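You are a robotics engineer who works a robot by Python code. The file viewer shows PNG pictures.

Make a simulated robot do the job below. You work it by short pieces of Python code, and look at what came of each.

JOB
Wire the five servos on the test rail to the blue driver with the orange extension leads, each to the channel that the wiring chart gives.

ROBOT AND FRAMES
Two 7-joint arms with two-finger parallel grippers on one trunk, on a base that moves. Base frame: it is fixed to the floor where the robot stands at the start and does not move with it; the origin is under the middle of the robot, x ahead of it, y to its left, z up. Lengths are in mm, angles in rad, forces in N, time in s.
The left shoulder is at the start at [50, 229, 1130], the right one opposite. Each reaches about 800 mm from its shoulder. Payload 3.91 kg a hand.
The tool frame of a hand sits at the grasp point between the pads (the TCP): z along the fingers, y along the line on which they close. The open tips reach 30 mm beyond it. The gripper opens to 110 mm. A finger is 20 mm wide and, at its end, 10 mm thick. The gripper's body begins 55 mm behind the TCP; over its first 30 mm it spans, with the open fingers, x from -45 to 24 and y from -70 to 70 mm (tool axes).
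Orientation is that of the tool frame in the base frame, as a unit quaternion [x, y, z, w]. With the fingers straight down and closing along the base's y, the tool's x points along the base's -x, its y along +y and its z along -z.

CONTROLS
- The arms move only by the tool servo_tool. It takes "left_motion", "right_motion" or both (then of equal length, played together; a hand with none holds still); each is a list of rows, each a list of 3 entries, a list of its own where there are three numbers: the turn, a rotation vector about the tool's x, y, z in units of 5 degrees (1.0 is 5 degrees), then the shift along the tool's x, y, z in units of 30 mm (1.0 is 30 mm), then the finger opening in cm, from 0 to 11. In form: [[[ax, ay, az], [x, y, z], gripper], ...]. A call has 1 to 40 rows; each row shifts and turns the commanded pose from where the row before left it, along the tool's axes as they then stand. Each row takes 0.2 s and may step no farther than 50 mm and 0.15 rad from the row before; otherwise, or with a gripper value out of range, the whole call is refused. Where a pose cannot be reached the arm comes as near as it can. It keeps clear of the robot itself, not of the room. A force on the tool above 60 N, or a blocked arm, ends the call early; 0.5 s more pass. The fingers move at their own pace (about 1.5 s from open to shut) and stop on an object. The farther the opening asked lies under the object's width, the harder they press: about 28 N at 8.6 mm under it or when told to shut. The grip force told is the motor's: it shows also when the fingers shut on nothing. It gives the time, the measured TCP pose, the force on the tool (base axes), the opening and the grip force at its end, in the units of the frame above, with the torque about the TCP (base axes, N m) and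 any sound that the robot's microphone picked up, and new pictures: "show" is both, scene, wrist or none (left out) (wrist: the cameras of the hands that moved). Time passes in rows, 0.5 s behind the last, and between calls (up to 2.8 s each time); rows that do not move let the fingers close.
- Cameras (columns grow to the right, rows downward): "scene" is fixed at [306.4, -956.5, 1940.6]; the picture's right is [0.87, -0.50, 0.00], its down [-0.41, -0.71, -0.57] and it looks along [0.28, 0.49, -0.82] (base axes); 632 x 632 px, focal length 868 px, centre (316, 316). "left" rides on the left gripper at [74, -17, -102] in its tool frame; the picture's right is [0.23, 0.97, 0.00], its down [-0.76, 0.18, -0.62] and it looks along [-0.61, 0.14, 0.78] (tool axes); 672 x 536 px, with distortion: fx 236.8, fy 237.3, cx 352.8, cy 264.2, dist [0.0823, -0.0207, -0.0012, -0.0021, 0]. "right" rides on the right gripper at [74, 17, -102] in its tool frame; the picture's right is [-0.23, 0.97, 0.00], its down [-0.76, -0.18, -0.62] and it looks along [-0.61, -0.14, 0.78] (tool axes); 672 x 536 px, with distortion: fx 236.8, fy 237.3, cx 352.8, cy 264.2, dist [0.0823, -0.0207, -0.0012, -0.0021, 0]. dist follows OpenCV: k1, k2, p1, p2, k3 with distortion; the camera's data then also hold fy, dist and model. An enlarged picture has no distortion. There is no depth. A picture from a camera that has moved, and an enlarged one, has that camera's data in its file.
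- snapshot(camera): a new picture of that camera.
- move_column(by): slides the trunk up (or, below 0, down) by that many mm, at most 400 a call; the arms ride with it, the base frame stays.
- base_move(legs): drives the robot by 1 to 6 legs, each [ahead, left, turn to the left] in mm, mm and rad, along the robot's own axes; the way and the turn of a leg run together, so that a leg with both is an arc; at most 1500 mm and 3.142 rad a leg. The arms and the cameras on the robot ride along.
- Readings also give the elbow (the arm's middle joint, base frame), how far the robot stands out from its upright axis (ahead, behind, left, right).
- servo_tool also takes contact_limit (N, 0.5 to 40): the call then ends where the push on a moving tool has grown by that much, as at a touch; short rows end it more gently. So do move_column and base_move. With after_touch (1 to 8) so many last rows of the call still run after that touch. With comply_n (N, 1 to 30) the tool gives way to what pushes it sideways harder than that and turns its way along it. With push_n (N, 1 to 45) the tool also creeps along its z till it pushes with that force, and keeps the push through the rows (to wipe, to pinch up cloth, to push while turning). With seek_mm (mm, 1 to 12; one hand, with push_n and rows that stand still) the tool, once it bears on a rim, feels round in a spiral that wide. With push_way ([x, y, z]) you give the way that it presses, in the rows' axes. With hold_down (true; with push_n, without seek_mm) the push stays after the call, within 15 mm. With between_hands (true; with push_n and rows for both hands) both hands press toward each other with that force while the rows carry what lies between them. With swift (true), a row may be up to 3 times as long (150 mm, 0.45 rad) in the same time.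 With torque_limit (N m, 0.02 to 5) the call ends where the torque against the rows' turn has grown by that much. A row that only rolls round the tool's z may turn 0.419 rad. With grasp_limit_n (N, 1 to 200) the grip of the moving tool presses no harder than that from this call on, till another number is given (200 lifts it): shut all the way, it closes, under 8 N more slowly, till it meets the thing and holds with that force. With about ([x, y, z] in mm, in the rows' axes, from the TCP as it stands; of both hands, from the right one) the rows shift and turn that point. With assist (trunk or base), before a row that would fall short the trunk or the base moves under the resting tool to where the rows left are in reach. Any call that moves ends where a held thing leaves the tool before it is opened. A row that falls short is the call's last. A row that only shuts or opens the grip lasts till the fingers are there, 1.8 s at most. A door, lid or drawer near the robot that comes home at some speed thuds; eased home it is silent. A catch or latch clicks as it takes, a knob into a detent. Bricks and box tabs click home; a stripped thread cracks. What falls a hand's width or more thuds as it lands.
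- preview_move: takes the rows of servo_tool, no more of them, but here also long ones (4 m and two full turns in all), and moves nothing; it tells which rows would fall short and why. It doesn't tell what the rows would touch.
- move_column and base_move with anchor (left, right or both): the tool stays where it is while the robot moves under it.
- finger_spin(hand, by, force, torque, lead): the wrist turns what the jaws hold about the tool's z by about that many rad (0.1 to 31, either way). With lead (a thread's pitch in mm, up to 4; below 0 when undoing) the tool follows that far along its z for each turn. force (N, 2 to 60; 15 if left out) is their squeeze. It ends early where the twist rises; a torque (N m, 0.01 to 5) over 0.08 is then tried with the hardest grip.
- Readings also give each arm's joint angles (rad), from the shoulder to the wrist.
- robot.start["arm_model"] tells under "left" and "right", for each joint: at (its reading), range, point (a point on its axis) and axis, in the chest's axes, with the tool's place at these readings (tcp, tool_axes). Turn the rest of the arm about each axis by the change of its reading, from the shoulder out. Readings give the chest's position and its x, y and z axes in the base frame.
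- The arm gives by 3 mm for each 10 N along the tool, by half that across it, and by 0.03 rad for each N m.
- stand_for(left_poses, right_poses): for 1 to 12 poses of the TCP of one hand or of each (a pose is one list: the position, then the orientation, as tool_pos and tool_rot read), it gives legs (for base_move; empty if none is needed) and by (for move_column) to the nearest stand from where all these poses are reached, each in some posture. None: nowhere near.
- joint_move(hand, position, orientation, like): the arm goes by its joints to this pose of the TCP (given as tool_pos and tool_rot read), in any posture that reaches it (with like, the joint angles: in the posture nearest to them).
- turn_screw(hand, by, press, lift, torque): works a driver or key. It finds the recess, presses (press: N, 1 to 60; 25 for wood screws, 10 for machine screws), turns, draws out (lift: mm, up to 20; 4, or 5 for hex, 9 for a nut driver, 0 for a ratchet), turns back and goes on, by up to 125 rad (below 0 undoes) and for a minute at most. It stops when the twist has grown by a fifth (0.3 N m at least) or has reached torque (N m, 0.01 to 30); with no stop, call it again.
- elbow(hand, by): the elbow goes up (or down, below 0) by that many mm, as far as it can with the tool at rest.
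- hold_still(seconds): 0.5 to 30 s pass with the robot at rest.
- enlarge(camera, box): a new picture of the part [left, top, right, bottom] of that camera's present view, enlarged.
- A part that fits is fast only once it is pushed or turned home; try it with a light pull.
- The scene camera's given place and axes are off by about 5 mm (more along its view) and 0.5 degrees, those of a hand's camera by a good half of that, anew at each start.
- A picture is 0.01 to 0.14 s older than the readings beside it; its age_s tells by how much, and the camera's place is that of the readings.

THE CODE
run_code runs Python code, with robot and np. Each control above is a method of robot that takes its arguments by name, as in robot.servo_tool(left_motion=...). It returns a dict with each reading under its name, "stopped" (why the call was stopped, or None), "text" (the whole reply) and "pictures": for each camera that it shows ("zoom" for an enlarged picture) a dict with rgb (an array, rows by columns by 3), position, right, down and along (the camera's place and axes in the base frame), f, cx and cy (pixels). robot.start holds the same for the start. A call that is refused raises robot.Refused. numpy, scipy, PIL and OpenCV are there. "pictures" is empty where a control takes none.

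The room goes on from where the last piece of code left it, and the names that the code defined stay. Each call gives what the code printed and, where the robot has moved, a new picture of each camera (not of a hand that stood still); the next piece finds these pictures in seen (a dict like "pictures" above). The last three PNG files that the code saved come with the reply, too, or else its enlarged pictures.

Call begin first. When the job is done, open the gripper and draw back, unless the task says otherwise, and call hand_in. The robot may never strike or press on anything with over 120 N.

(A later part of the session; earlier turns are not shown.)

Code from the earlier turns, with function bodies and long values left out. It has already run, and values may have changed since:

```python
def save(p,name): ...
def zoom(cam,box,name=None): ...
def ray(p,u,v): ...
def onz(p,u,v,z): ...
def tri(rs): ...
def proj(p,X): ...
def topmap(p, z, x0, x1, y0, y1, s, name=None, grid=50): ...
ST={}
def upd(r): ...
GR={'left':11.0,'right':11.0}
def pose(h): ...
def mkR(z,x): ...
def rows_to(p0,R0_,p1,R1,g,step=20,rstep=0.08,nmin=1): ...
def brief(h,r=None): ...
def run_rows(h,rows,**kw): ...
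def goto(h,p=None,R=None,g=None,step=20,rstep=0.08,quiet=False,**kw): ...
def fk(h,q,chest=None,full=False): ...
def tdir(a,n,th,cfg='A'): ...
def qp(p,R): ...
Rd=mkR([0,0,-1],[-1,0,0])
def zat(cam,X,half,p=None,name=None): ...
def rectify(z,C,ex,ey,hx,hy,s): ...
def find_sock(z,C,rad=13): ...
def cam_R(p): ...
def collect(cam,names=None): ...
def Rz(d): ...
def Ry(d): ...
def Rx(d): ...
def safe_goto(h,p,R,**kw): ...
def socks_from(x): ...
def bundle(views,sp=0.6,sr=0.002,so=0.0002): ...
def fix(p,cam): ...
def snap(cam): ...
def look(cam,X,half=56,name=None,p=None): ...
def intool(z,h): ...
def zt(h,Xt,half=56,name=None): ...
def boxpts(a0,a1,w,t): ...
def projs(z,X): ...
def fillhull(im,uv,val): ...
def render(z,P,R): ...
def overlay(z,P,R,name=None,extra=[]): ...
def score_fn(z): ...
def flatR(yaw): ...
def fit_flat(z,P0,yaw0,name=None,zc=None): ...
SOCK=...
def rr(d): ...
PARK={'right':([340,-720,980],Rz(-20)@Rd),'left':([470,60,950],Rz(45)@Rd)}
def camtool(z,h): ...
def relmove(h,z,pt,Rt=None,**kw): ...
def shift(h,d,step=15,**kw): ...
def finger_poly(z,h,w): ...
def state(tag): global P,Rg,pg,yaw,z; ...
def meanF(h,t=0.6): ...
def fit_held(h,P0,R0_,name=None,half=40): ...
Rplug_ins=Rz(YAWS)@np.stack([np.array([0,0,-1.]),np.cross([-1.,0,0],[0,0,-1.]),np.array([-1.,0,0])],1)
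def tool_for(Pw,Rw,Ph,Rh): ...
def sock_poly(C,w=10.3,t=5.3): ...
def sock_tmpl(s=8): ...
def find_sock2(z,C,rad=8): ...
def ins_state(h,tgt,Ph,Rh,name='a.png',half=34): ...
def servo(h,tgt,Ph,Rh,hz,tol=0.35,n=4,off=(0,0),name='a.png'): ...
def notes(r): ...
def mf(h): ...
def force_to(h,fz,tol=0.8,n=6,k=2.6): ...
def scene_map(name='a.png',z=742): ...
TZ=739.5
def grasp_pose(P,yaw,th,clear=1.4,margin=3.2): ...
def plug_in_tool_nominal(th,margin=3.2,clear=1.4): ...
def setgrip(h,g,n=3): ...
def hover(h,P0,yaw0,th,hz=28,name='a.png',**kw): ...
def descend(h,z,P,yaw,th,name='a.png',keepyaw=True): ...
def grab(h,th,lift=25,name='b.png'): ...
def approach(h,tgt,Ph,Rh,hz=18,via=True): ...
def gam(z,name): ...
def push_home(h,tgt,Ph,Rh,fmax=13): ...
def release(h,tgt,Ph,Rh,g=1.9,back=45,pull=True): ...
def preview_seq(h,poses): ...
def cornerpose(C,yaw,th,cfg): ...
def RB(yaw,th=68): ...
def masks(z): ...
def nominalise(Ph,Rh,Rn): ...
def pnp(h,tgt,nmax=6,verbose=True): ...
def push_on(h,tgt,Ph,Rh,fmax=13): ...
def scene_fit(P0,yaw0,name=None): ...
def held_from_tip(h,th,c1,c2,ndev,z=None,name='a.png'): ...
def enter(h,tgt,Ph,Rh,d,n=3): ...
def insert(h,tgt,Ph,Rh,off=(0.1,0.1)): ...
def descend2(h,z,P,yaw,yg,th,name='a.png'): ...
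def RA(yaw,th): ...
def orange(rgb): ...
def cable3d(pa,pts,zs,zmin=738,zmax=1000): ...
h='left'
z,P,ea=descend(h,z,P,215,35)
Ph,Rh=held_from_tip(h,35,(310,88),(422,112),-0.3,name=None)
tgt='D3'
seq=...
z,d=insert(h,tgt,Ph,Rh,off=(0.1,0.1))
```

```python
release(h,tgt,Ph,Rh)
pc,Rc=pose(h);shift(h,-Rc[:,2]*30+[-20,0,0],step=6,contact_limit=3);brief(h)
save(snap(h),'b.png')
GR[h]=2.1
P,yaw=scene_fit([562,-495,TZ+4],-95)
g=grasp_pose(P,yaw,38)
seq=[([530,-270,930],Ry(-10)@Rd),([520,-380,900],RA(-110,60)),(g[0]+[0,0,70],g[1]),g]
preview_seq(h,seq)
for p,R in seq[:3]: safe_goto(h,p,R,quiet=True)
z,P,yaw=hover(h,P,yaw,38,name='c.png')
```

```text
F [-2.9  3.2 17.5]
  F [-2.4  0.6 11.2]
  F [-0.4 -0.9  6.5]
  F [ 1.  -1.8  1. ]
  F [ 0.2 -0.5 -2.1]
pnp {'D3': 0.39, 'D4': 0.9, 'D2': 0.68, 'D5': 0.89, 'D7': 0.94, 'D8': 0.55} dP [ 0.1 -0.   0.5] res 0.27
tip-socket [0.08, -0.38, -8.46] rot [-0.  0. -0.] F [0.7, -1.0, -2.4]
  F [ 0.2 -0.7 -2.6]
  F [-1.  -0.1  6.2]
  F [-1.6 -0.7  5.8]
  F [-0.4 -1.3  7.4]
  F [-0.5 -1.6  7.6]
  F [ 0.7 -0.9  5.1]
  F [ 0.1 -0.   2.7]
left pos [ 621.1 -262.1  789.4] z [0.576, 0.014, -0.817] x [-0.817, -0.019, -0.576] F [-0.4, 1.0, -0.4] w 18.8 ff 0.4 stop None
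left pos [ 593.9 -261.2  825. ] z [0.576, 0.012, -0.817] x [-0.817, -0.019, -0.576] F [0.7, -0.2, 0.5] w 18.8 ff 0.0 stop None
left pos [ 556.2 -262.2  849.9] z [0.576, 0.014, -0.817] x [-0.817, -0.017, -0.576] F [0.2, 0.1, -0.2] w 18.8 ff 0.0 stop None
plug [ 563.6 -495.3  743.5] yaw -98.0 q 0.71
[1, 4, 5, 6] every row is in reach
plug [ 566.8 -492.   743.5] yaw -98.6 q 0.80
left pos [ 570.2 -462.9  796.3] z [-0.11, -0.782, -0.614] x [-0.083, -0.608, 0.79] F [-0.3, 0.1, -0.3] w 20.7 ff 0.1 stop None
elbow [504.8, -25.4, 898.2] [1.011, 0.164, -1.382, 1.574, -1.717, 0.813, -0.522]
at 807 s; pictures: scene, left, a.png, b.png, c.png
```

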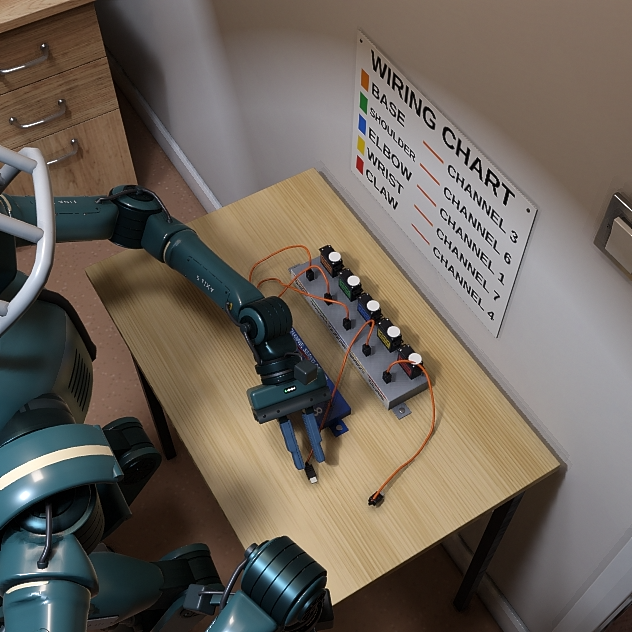

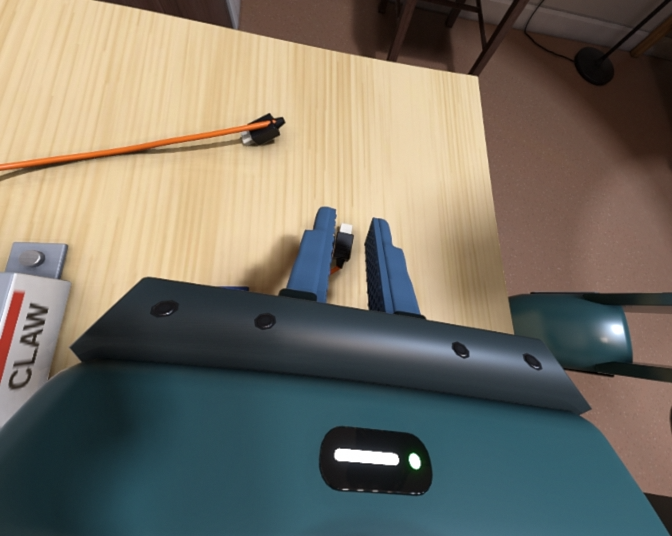

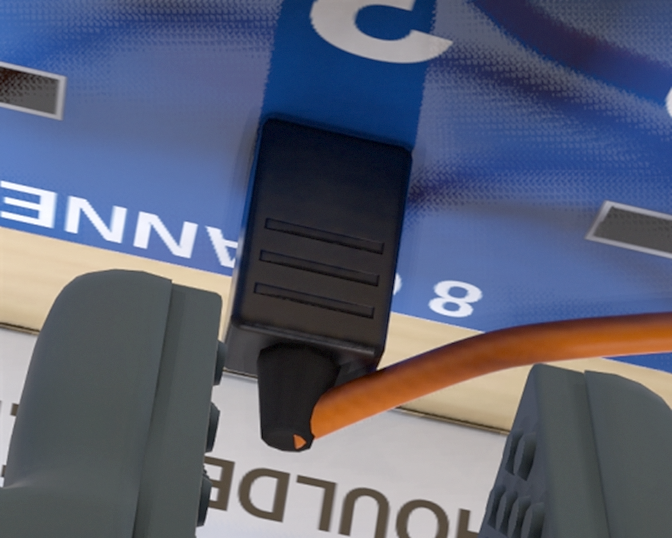

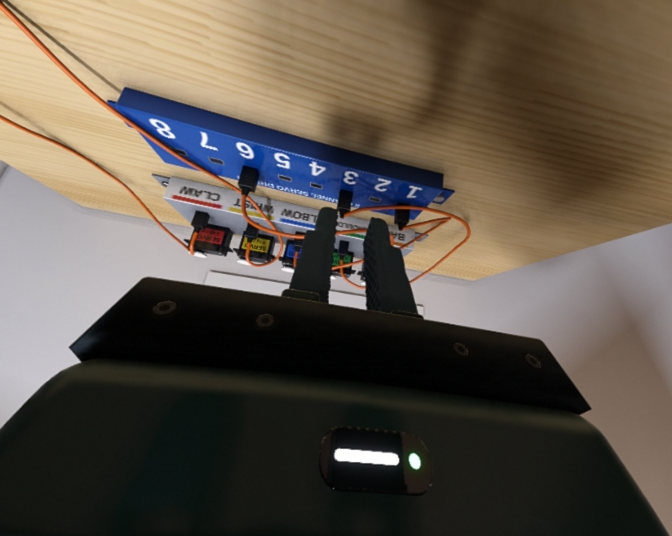

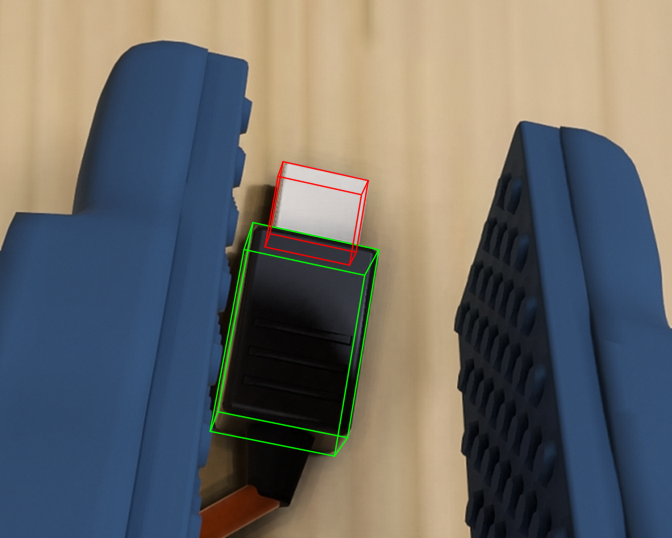

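```python
z,P,ea=descend2(h,z,P,-98,-96,38)
if abs(ea[0])<1.3 and abs(ea[1])<2.5:
    Ph,Rh,Rn=grab(h,38)
```

```text
plug [ 566.9 -492.6  743.5] yaw -98.3 q 0.82
  e(a,w,z) [  1.3  -1.1 -12.8]
plug [ 566.2 -492.9  743.5] yaw -97.6 q 0.80
  e(a,w,z) [-1.   0.5 -9.7]
STOPPED stopped in row 15 (left hand): the force on the tool changed by as much as was asked; the commanded pose now lies on the row's line, as far along as the tool got
  corner z 741.2563913790113 F [-0.1, 0.2, 1.4]
plug [ 565.7 -492.8  744. ] yaw -98.0 q 0.79
  e(a,w,z) [ 0.6 -0.8  0.3]
left pos [ 570.3 -461.9  767.1] z [-0.096, -0.788, -0.609] x [-0.066, -0.605, 0.793] F [0.3, 0.2, 0.5] w 12.0 ff 28.8 stop None
left pos [ 570.5 -462.   791.6] z [-0.096, -0.788, -0.609] x [-0.066, -0.605, 0.793] F [-0.7, 0.4, 0.2] w 12.0 ff 28.4 stop None
held dev a,w,n,pitch,yaw [-0.3 -0.2 -0.8  1.   0.6] P [ 0.8  0.2 40.9]
at 817 s; pictures: scene, left, a.png, b.png
```

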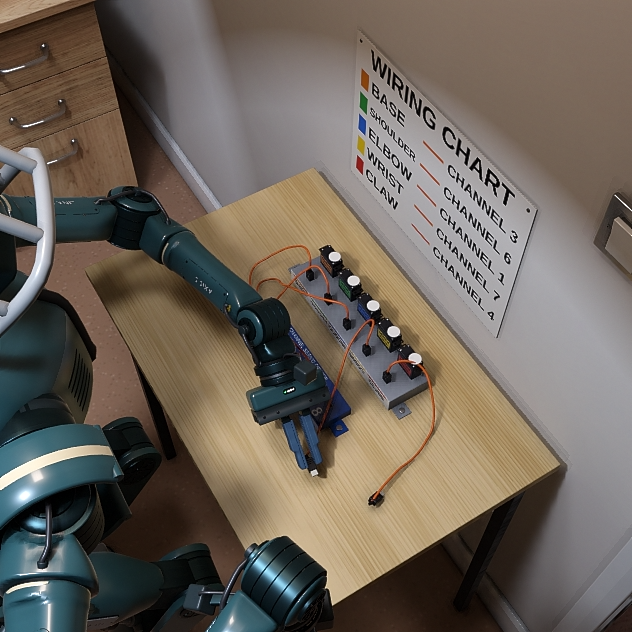

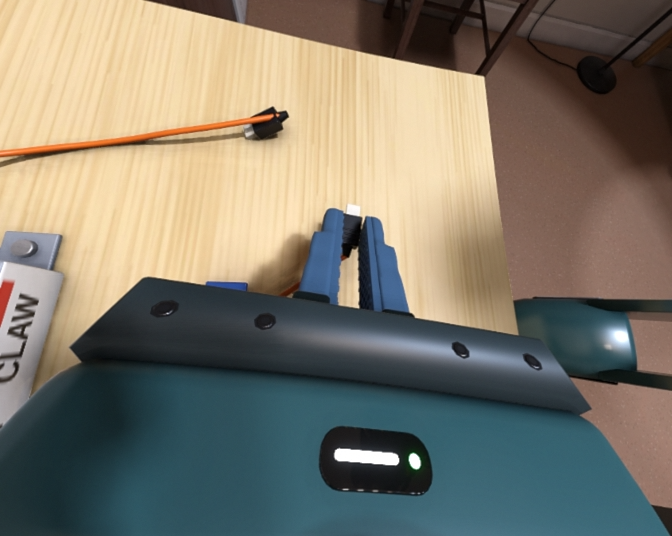

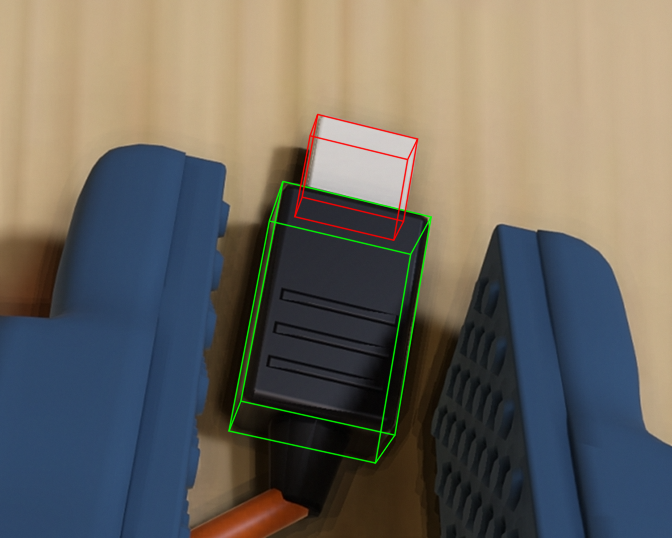

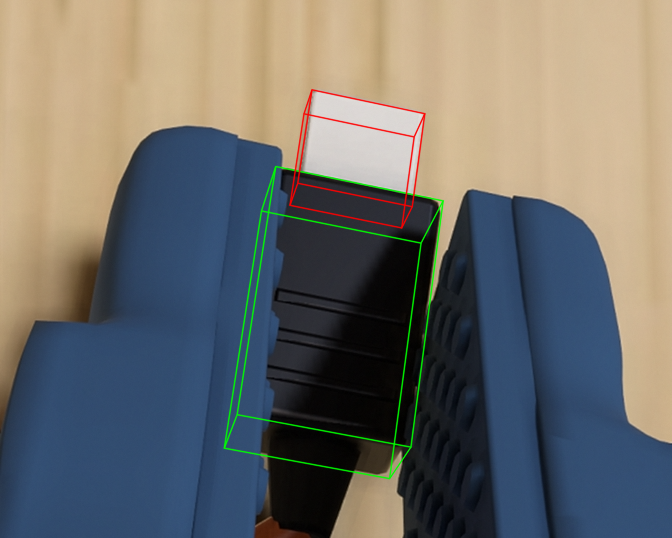

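```python
Ph,Rh=held_from_tip(h,38,(312,90),(425,113),-0.3,name=None)
tgt='D7'
seq=[([610,-490,880],RA(-96,38)),([700,-560,900],RA(-96,38)),([680,-500,900],RA(-125,70)),tool_for([650,-440,860],Rplug_ins,Ph,Rh),tool_for(SOCK[tgt]+[-5,-12,45],Rplug_ins,Ph,Rh)]
preview_seq(h,seq)
for i,(p,R) in enumerate(seq):
    r=goto(h,p,R,step=5,rstep=0.04,contact_limit=3,quiet=True);brief(h)
    if r['stopped']:break
    if i==1: zoom('scene',[260,260,480,480],'c.png')
z,d,rot=ins_state(h,tgt,Ph,Rh,half=56)
zoom('scene',[260,260,480,480],'b.png');
```

```text
dev a,w,n [-0.6 -0.1 -0.3]
[1, 2, 4, 7, 8] left hand would fall short: row 4, 5 (row 4: joint 2 at its end (1 is at the shoulder); short by 29.0 mm and 0.367 rad; another posture of the arm reaches the last pose; with assist the robot looks for a place from which the rows are in reach)
left pos [ 607.3 -489.3  880.4] z [-0.08, -0.785, -0.615] x [-0.06, -0.612, 0.789] F [-0.3, 0.3, -0.6] w 12.0 ff 28.1 stop None
left pos [ 698.8 -560.3  901. ] z [-0.08, -0.789, -0.61] x [-0.066, -0.606, 0.793] F [0.4, 0.4, -0.8] w 12.0 ff 27.5 stop None
left pos [ 678.9 -508.3  896.5] z [-0.188, -0.436, -0.88] x [-0.421, -0.774, 0.473] F [-0.3, -0.4, -0.5] w 12.0 ff 28.7 stop None
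left pos [ 625.5 -442.4  892.2] z [0.619, 0.019, -0.785] x [-0.785, -0.017, -0.62] F [0.5, -0.8, -0.5] w 12.0 ff 27.8 stop None
left pos [ 615.2 -388.3  836.4] z [0.616, 0.012, -0.787] x [-0.787, -0.015, -0.617] F [0.0, -0.4, 0.0] w 12.0 ff 28.2 stop None
pnp {'D7': 0.76, 'D8': 0.72, 'D5': 0.81, 'D4': 0.86, 'D2': 0.76} dP [ 0.2 -0.3  0.8] res 0.32
tip-socket [-6.38, -10.7, 37.74] rot [-0.1 -0.1 -0.1] F [0.0, -0.4, 0.0]
at 843 s; pictures: scene, left, c.png, a.png, b.png
```

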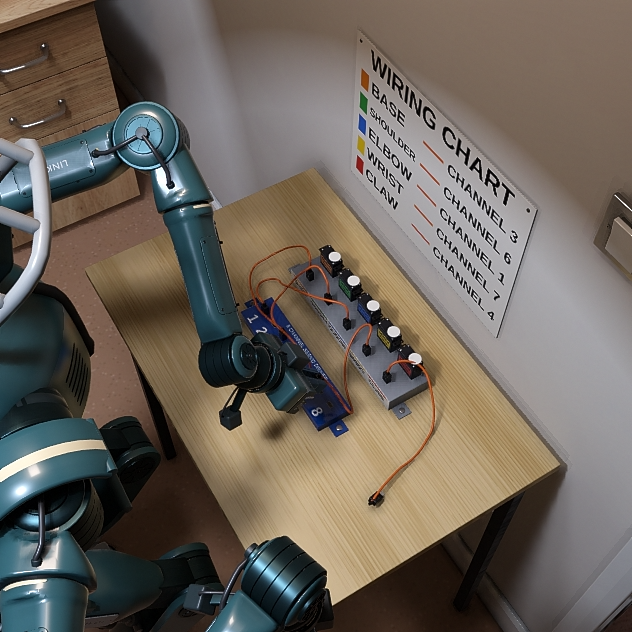

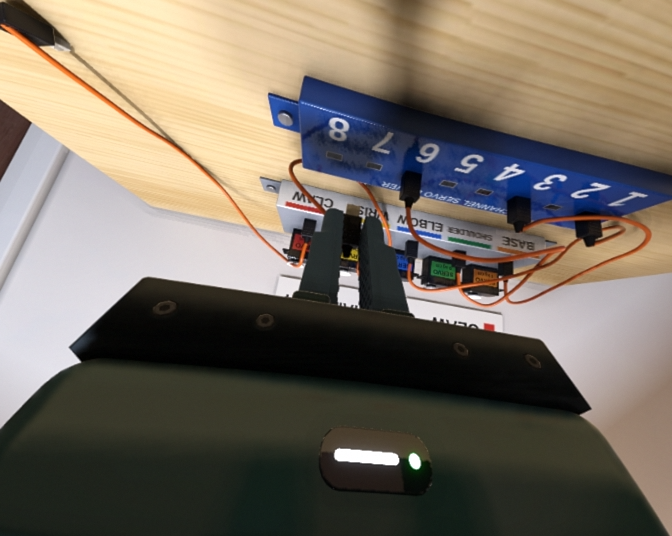

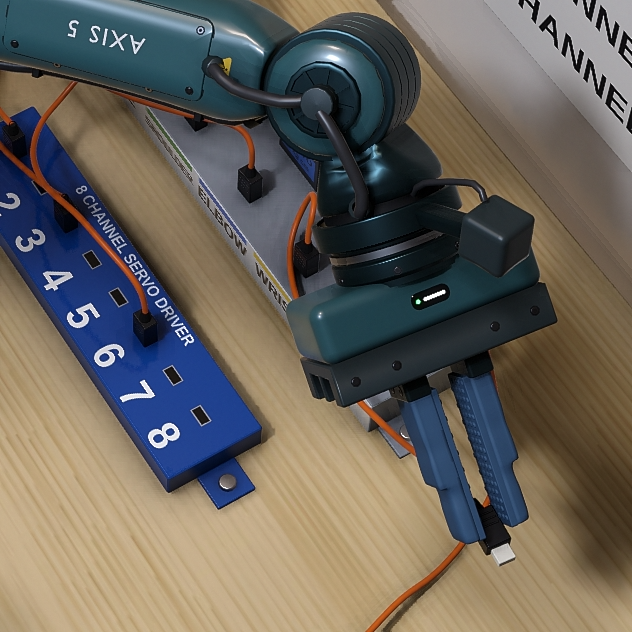

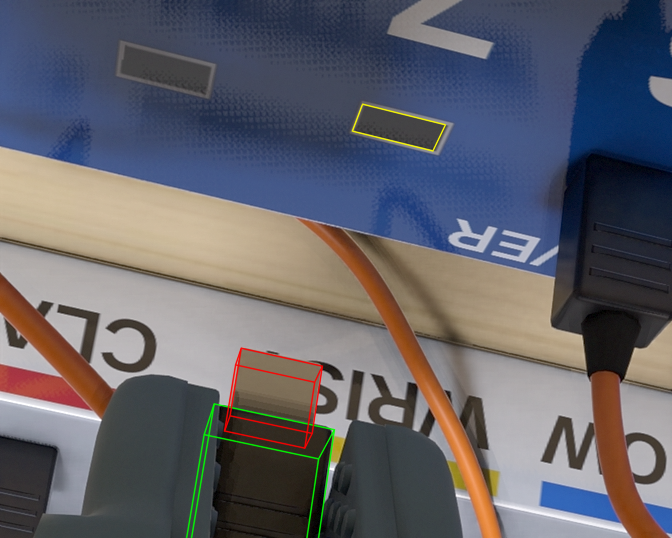

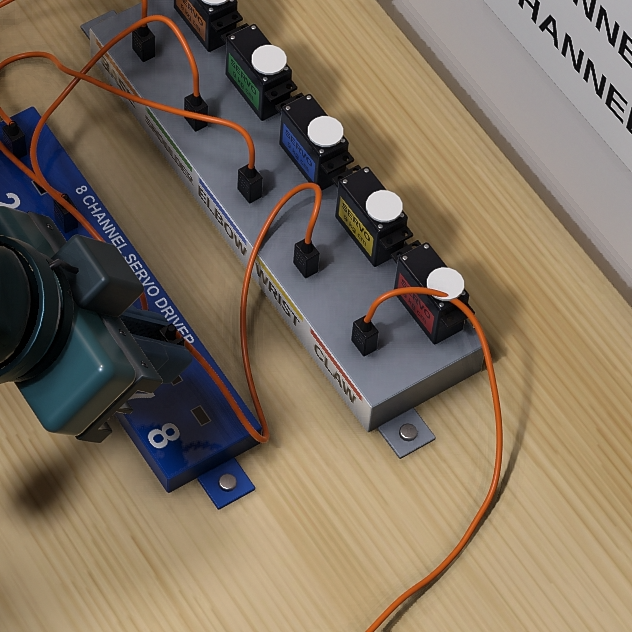

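```python
shift(h,[5,10,-4],step=3,contact_limit=3)
z,d,rot=ins_state(h,tgt,Ph,Rh,name=None)
shift(h,[-d[0],-d[1]-0.5,10-d[2]],step=3,contact_limit=3);brief(h)
z,d=insert(h,tgt,Ph,Rh,off=(0.1,0.0))
```

```text
pnp {'D7': 0.73, 'D8': 0.75, 'D5': 0.83, 'D4': 0.85, 'D2': 0.76} dP [-0.5 -0.4 -0.1] res 0.31
tip-socket [-2.48, -2.42, 32.88] rot [-0.1 -0.1 -0.3] F [0.1, -0.3, 0.2]
left pos [ 623.3 -377.9  808.8] z [0.616, 0.011, -0.787] x [-0.787, -0.013, -0.617] F [-0.9, 0.3, -0.2] w 12.0 ff 27.8 stop None
pnp {'D7': 0.6, 'D8': 0.71, 'D5': 0.88, 'D4': 0.89, 'D2': 0.8} dP [ 0.1 -1.6  0.4] res 0.24
tip-socket [-0.28, -0.21, 10.34] rot [-0.1 -0.1 -0.2] F [-0.9, 0.3, -0.2]
pnp {'D7': 0.44, 'D8': 0.58, 'D5': 0.81, 'D4': 0.79, 'D2': 0.7} dP [ 1.  -0.3  2.1] res 0.11
tip-socket [-1.41, -1.33, 4.51] rot [-0.  -0.1 -0.2] F [-0.2, 0.3, 0.8]
pnp {'D7': 0.51, 'D8': 0.69, 'D5': 0.87, 'D4': 0.84, 'D2': 0.76} dP [ 0.1 -1.  -0.1] res 0.18
tip-socket [1.04, 0.8, 3.26] rot [-0.   0.  -0.2] F [-0.1, -0.1, 0.6]
pnp {'D7': 0.48, 'D8': 0.65, 'D5': 0.86, 'D4': 0.84, 'D2': 0.75} dP [-0.1 -0.5  0.4] res 0.31
tip-socket [0.68, 0.28, 3.68] rot [-0.  -0.2 -0.2] F [0.4, 0.8, 0.7]
STOPPED stopped in row 16 (left hand): the force on the tool changed by as much as was asked; the commanded pose now lies on the row's line, as far along as the tool got
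pnp {'D7': 0.67, 'D8': 0.84, 'D5': 0.88, 'D4': 0.92, 'D2': 0.69} dP [-0.4 -0.1  0. ] res 0.16
tip-socket [0.53, -0.5, -1.84] rot [-0.  -0.1 -0.1] F [0.7, 0.3, -0.3]
  F [0.2 0.1 0.5] -> [-1.7, 1.3, 4.7] z 795.4
  F [-0.5  0.1  4.6] -> [-0.9, 1.4, 6.8] z 794.1
  F [-1.6  0.7  7.5] -> [0.6, -0.4, 6.2] z 789.5
  F [0.1 0.1 6. ] -> [-0.3, 1.2, 9.7] z 789.7
  F [ 0.3  0.8 10. ] -> [-0.9, 1.7, 12.2] z 789.6
pnp {'D7': 0.46, 'D8': 0.68, 'D5': 0.77, 'D4': 0.65, 'D2': 0.44} dP [0. 0. 0.] res -1.00
tip-socket [0.11, -0.56, -9.52] rot [-0.1 -1.1 -0.1] F [-1.3, 1.4, 13.5]
at 862 s; pictures: scene, left, a.png, b.png
```

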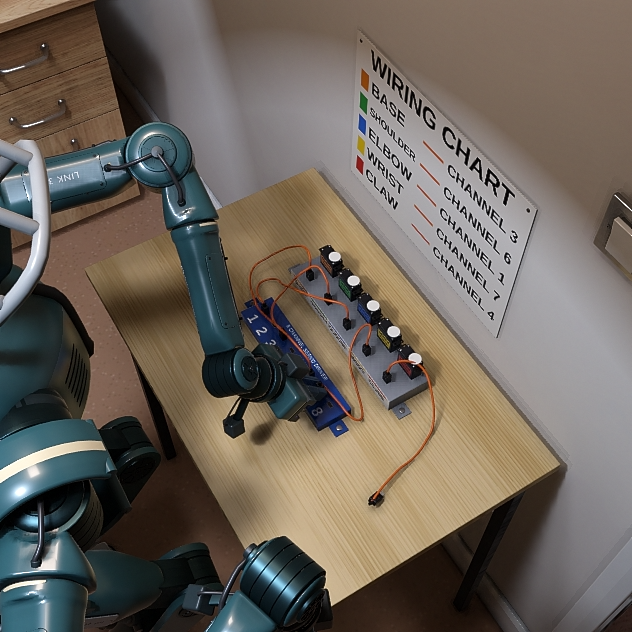

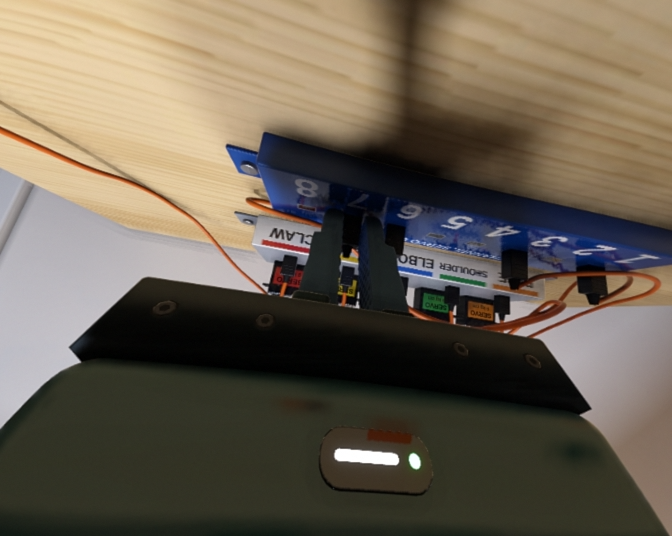

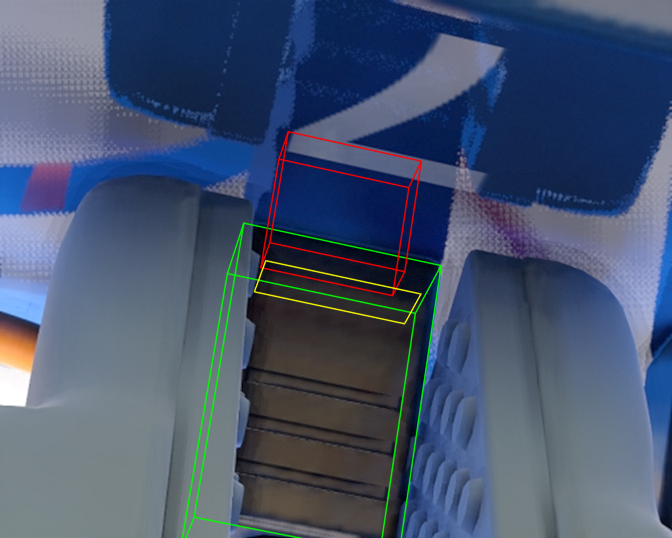

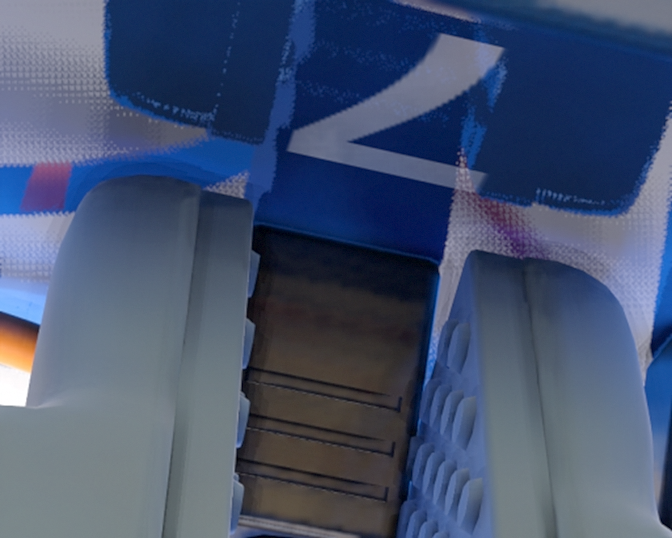

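```python
release(h,tgt,Ph,Rh,g=1.7)
pc,Rc=pose(h);shift(h,-Rc[:,2]*30+[-20,0,0],step=6,contact_limit=3);brief(h)
GR[h]=2.1
seq=[([540,-380,920],Ry(-10)@Rd),([560,-480,880],RA(-100,50)),([610,-540,830],RA(-90,42))]
preview_seq(h,seq)
for p,R in seq: safe_goto(h,p,R,quiet=True)
zl=look(h,[628,-572,746],50,'b.png')
zs=look('scene',[628,-572,746],20,'c.png')
```

```text
F [-1.1  1.4 14.3]
  F [-0.8  3.2  8.3]
  F [ 2.3  0.  -0.7]
  F [1.2 2.3 0.3]
  F [ 3.  -0.2 -2.2]
pnp {'D7': 0.51, 'D8': 0.68, 'D5': 0.8, 'D4': 0.82, 'D2': 0.54} dP [ 0.2 -0.8  0.8] res 0.31
tip-socket [0.82, -0.03, -8.29] rot [-0.1 -0.2 -0.2] F [3.0, 0.0, -3.1]
  F [ 2.7 -0.5 -2.1]
  F [2.5 1.2 4.9]
  F [1.4 0.6 7.8]
  F [1.7 0.5 8.4]
  F [2.4 0.4 4.5]
  F [ 3.  -0.  -0.3]
  F [ 1.9 -1.9  2.3]
left pos [ 623.5 -377.6  788.8] z [0.614, 0.011, -0.789] x [-0.789, -0.013, -0.615] F [-1.0, 0.4, 0.2] w 17.1 ff 0.1 stop None
left pos [ 595.8 -376.6  826.3] z [0.615, 0.008, -0.789] x [-0.789, -0.012, -0.615] F [0.0, 0.3, -0.8] w 17.1 ff 0.0 stop None
left pos [ 558.2 -376.7  848.5] z [0.615, 0.008, -0.789] x [-0.789, -0.012, -0.615] F [-0.3, -0.5, 0.0] w 17.1 ff 0.0 stop None
[1, 5, 6] every row is in reach
at 888 s; pictures: scene, left, a.png, b.png, c.png
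```

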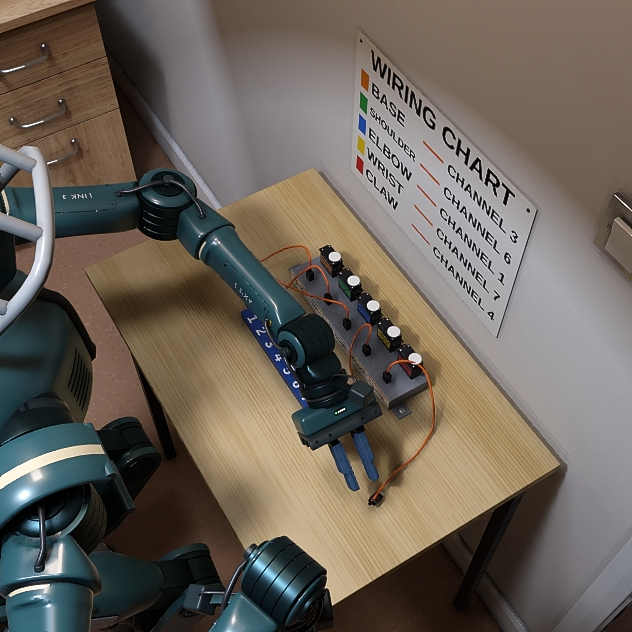

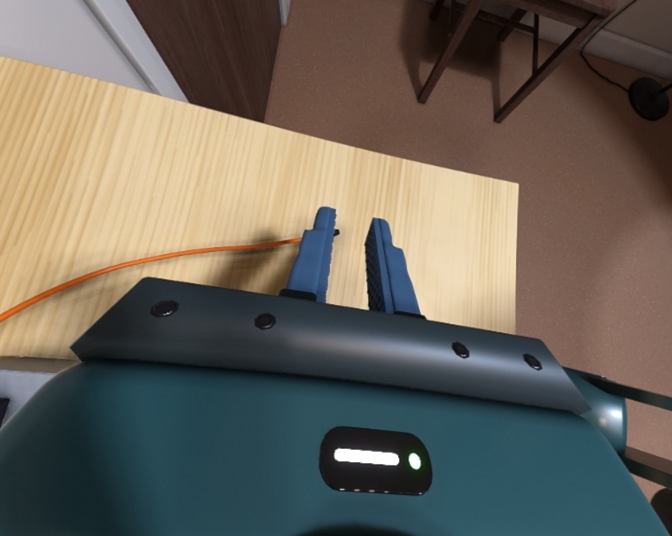

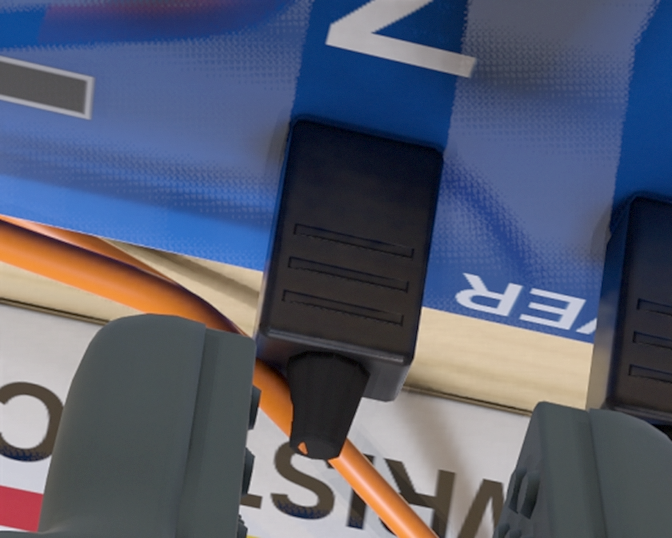

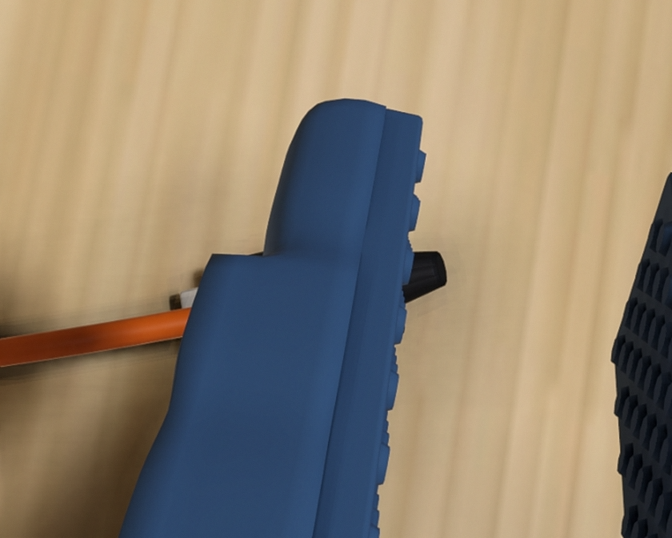

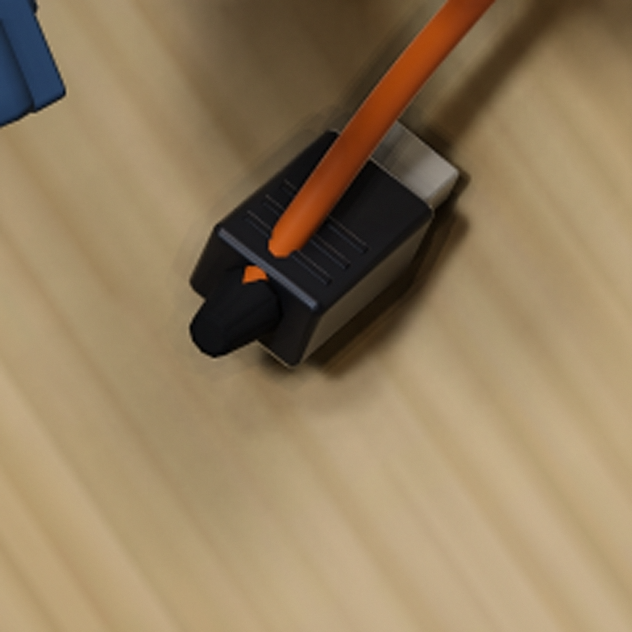

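```python
safe_goto('left',[560,-420,930],RA(-100,55),quiet=True)
safe_goto('left',[520,-100,960],Rz(45)@Rd,quiet=True)
safe_goto('left',*PARK['left'],quiet=True)
h='right';GR[h]=2.6
Cs=onz(zs,325,215,750);print(Cs, onz(zs,205,340,752),onz(zs,428,148,744))
Rv=Rz(18)@Rd
seq=[([560,-620,930],Rd),([Cs[0],Cs[1],830],Rv)]
preview_seq(h,seq+[([Cs[0],Cs[1],772],Rv)])
for p,R in seq: safe_goto(h,p,R,quiet=True)
brief(h);print(ST[h+'_joint angles'])
zr=look(h,Cs,45,'a.png')
```

```text
[ 628.4 -569.1  750. ] [ 611.8 -574.6  752. ] [ 641.9 -566.3  744. ]
[2, 3, 4] every row is in reach
right pos [ 628.8 -566.7  831.7] z [-0.007, 0.003, -1.0] x [-0.951, -0.308, 0.005] F [-0.5, -1.0, 0.4] w 25.9 ff 0.0 stop None
[1.299, 1.026, -1.351, 1.859, -1.702, 1.599, -2.642]
at 901 s; pictures: scene, right, left, a.png
```

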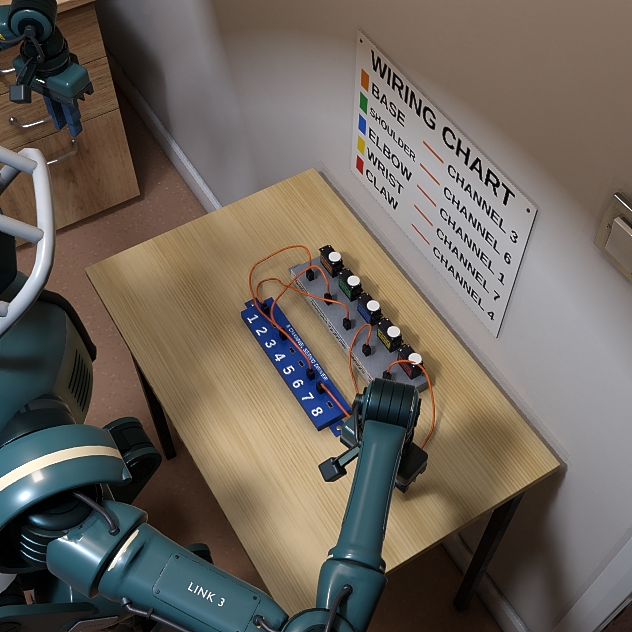

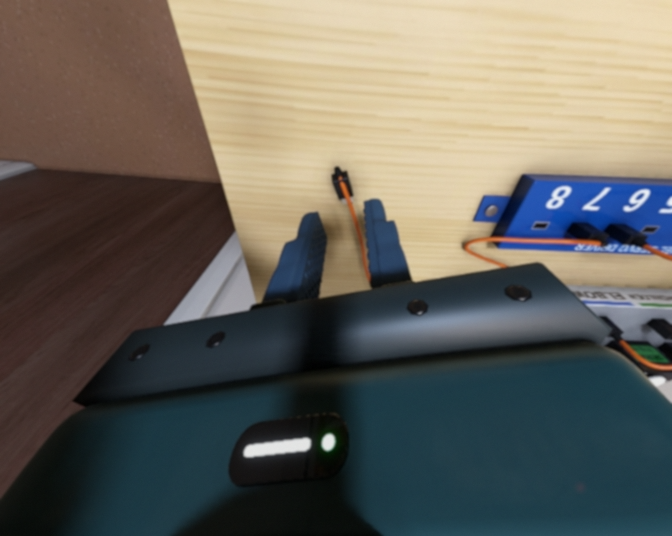

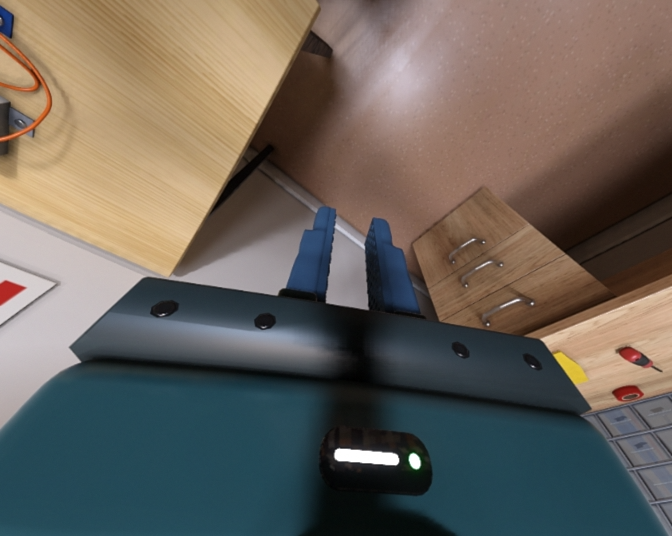

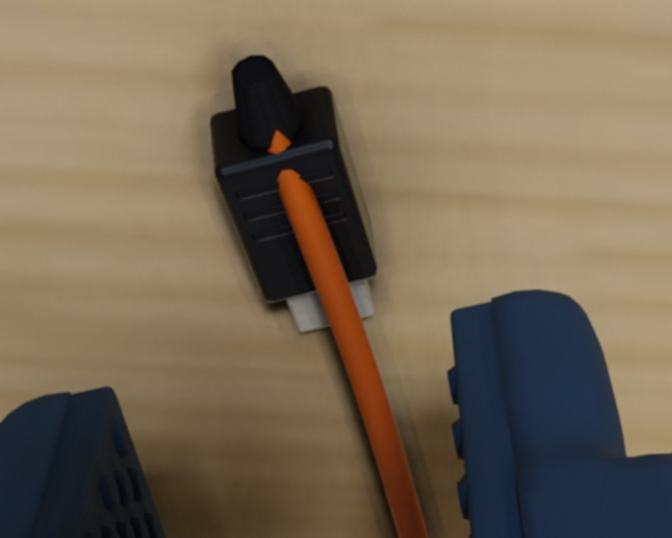

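```python
cs=[tri([ray(zs,*a),ray(zr,*b)]) for a,b in[((218,225),(333,143)),((319,305),(219,172)),((335,130),(377,270)),((433,208),(266,303))]]
for c in cs: print(c)
zc=np.mean([c[0][2] for c in cs])
Cc=np.mean([onz(zr,*b,zz_) for b,zz_ in[((333,143),752),((219,172),752),((377,270),746.5),((266,303),746.5)]],0);print(Cc)
Cc=Cc-2*Rz(18)[:,0]
relmove(h,zr,[Cc[0],Cc[1],788],Rv,step=6)
zr2=look(h,Cc,45);pc,Rc=camtool(zr2,h)
overlay(zr2,Cc+Rz(18)@[11,0,-7],Rz(18)@Ry(15),'a.png',finger_poly(zr2,h,26));print(pc)
```

```text
(array([ 619.9, -564.3,  747.9]), [0.021111402873086653, 0.021111402873026208])
(array([ 623.5, -575.9,  748.8]), [0.002246001015281966, 0.00224600101544381])
(array([ 637.4, -558.1,  737. ]), [0.11044262292321015, 0.11044262292332119])
(array([ 640.1, -570.6,  741.6]), [0.3725181427833806, 0.3725181427833422])
[ 628.2 -567.3  749.2]
[ 626.3 -570.8  786.5]
at 903 s; pictures: scene, right, a.png
```

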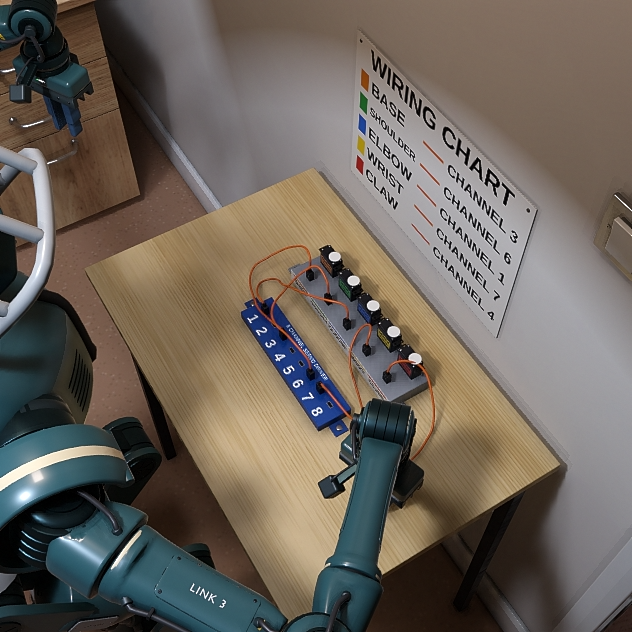

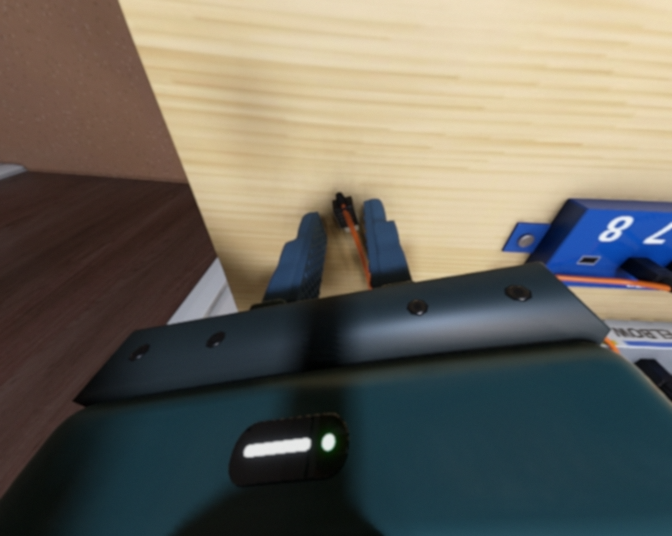

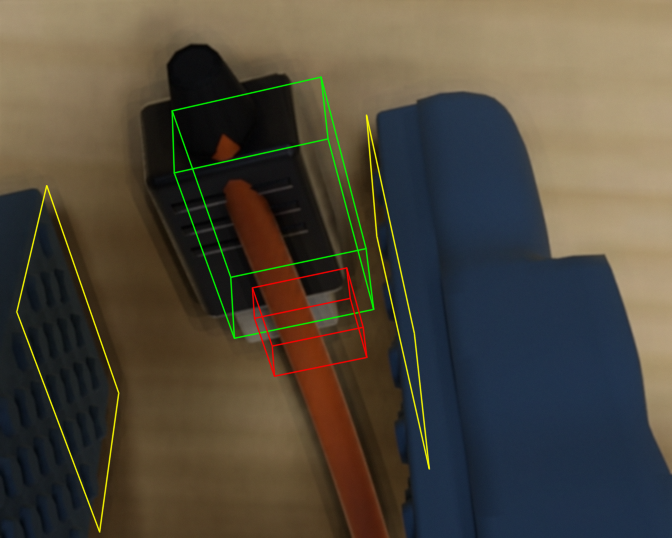

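```python
shift(h,[0,0.5,-10],step=2,contact_limit=3)
r=shift(h,[0,0,-10],step=0.5,contact_limit=3);brief(h);zt0=pose(h)[0][2]
shift(h,[0,0,1.0])
for gg in(2.2,1.8,1.4): setgrip(h,gg,2)
setgrip(h,0);brief(h)
shift(h,[0,0,10],step=4)
seq=[([575,-590,zt0+12],Rz(-15)@Rd),([545,-585,zt0+10],Rz(-100)@Rd)]
preview_seq(h,seq)
for p,R in seq:
    r=goto(h,p,R,step=4,rstep=0.05,contact_limit=3,quiet=True);brief(h)
    if r['stopped']:break
z=zt(h,[0,0,28],56);gam(z,'a.png')
zoom('scene',[280,400,480,600],'b.png');
```

```text
STOPPED stopped in row 18 (right hand): the force on the tool changed by as much as was asked; the commanded pose now lies on the row's line, as far along as the tool got
right pos [ 628.  -569.6  770.6] z [0.0, 0.0, -1.0] x [-0.953, -0.304, -0.0] F [-0.3, 0.0, -0.1] w 25.9 ff 0.0 stop stopped in row 18 (right hand): the force on the tool changed by as much as was asked; the commanded pose now lies on the row's line, as far along as the tool got
right pos [ 627.6 -568.6  771. ] z [0.0, -0.002, -1.0] x [-0.949, -0.314, 0.0] F [-0.3, -1.3, 0.4] w 11.9 ff 27.9 stop None
[2, 5] every row is in reach
right pos [ 571.6 -590.7  781.6] z [0.004, 0.003, -1.0] x [-0.965, 0.262, -0.003] F [-0.7, -0.4, 0.3] w 11.9 ff 28.5 stop None
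right pos [ 546.7 -585.4  783.3] z [-0.004, 0.002, -1.0] x [0.176, 0.984, 0.001] F [0.6, 0.4, 0.3] w 11.9 ff 28.4 stop None
at 923 s; pictures: scene, right, a.png, b.png
```

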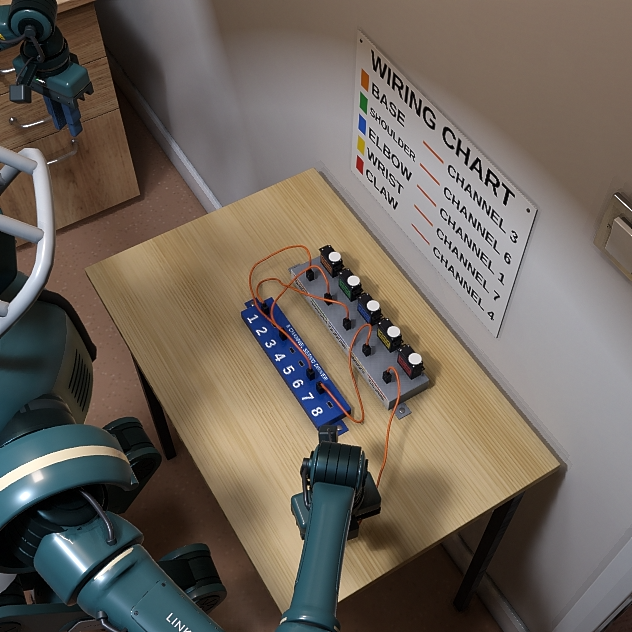

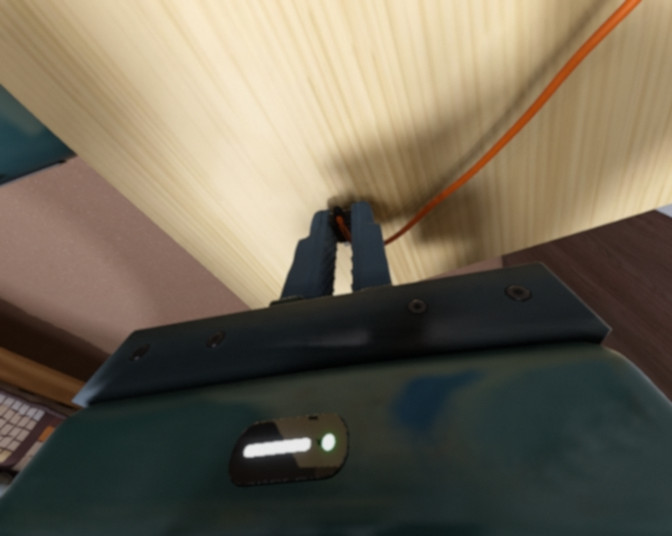

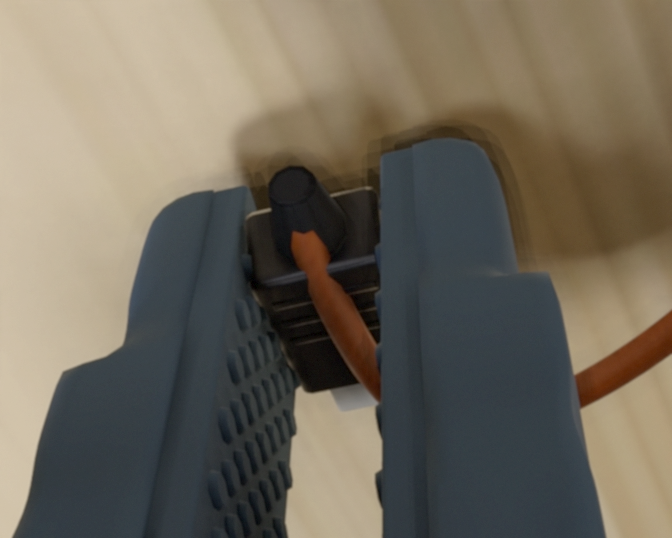

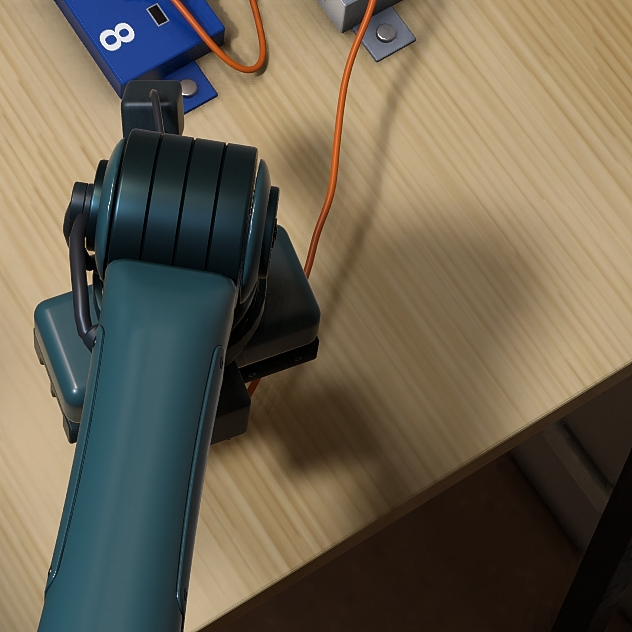

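```python
goto(h,[560,-580,zt0+7],Rz(-92)@Rd,step=3,contact_limit=3,quiet=True)
r=shift(h,[0,0,-9],step=0.5,contact_limit=2.5);brief(h)
shift(h,[0,0,0.7])
setgrip(h,1.7,4)
z=zt(h,[0,0,28],56);gam(z,'a.png')
shift(h,[0,0,25],step=1.5);shift(h,[0,0,25],step=5);brief(h)
zr=look(h,[560,-580,744],56,'b.png')
```

```text
STOPPED stopped in row 15 (right hand): the force on the tool changed by as much as was asked; the commanded pose now lies on the row's line, as far along as the tool got
right pos [ 560.6 -579.7  771.5] z [0.001, -0.001, -1.0] x [0.04, 0.999, -0.001] F [-0.1, 0.7, 1.0] w 11.9 ff 28.3 stop stopped in row 15 (right hand): the force on the tool changed by as much as was asked; the commanded pose now lies on the row's line, as far along as the tool got
right pos [ 561.2 -579.9  821. ] z [0.003, 0.003, -1.0] x [0.031, 1.0, 0.003] F [0.7, -0.9, 0.4] w 17.1 ff 0.0 stop None
at 935 s; pictures: scene, right, a.png, b.png
```

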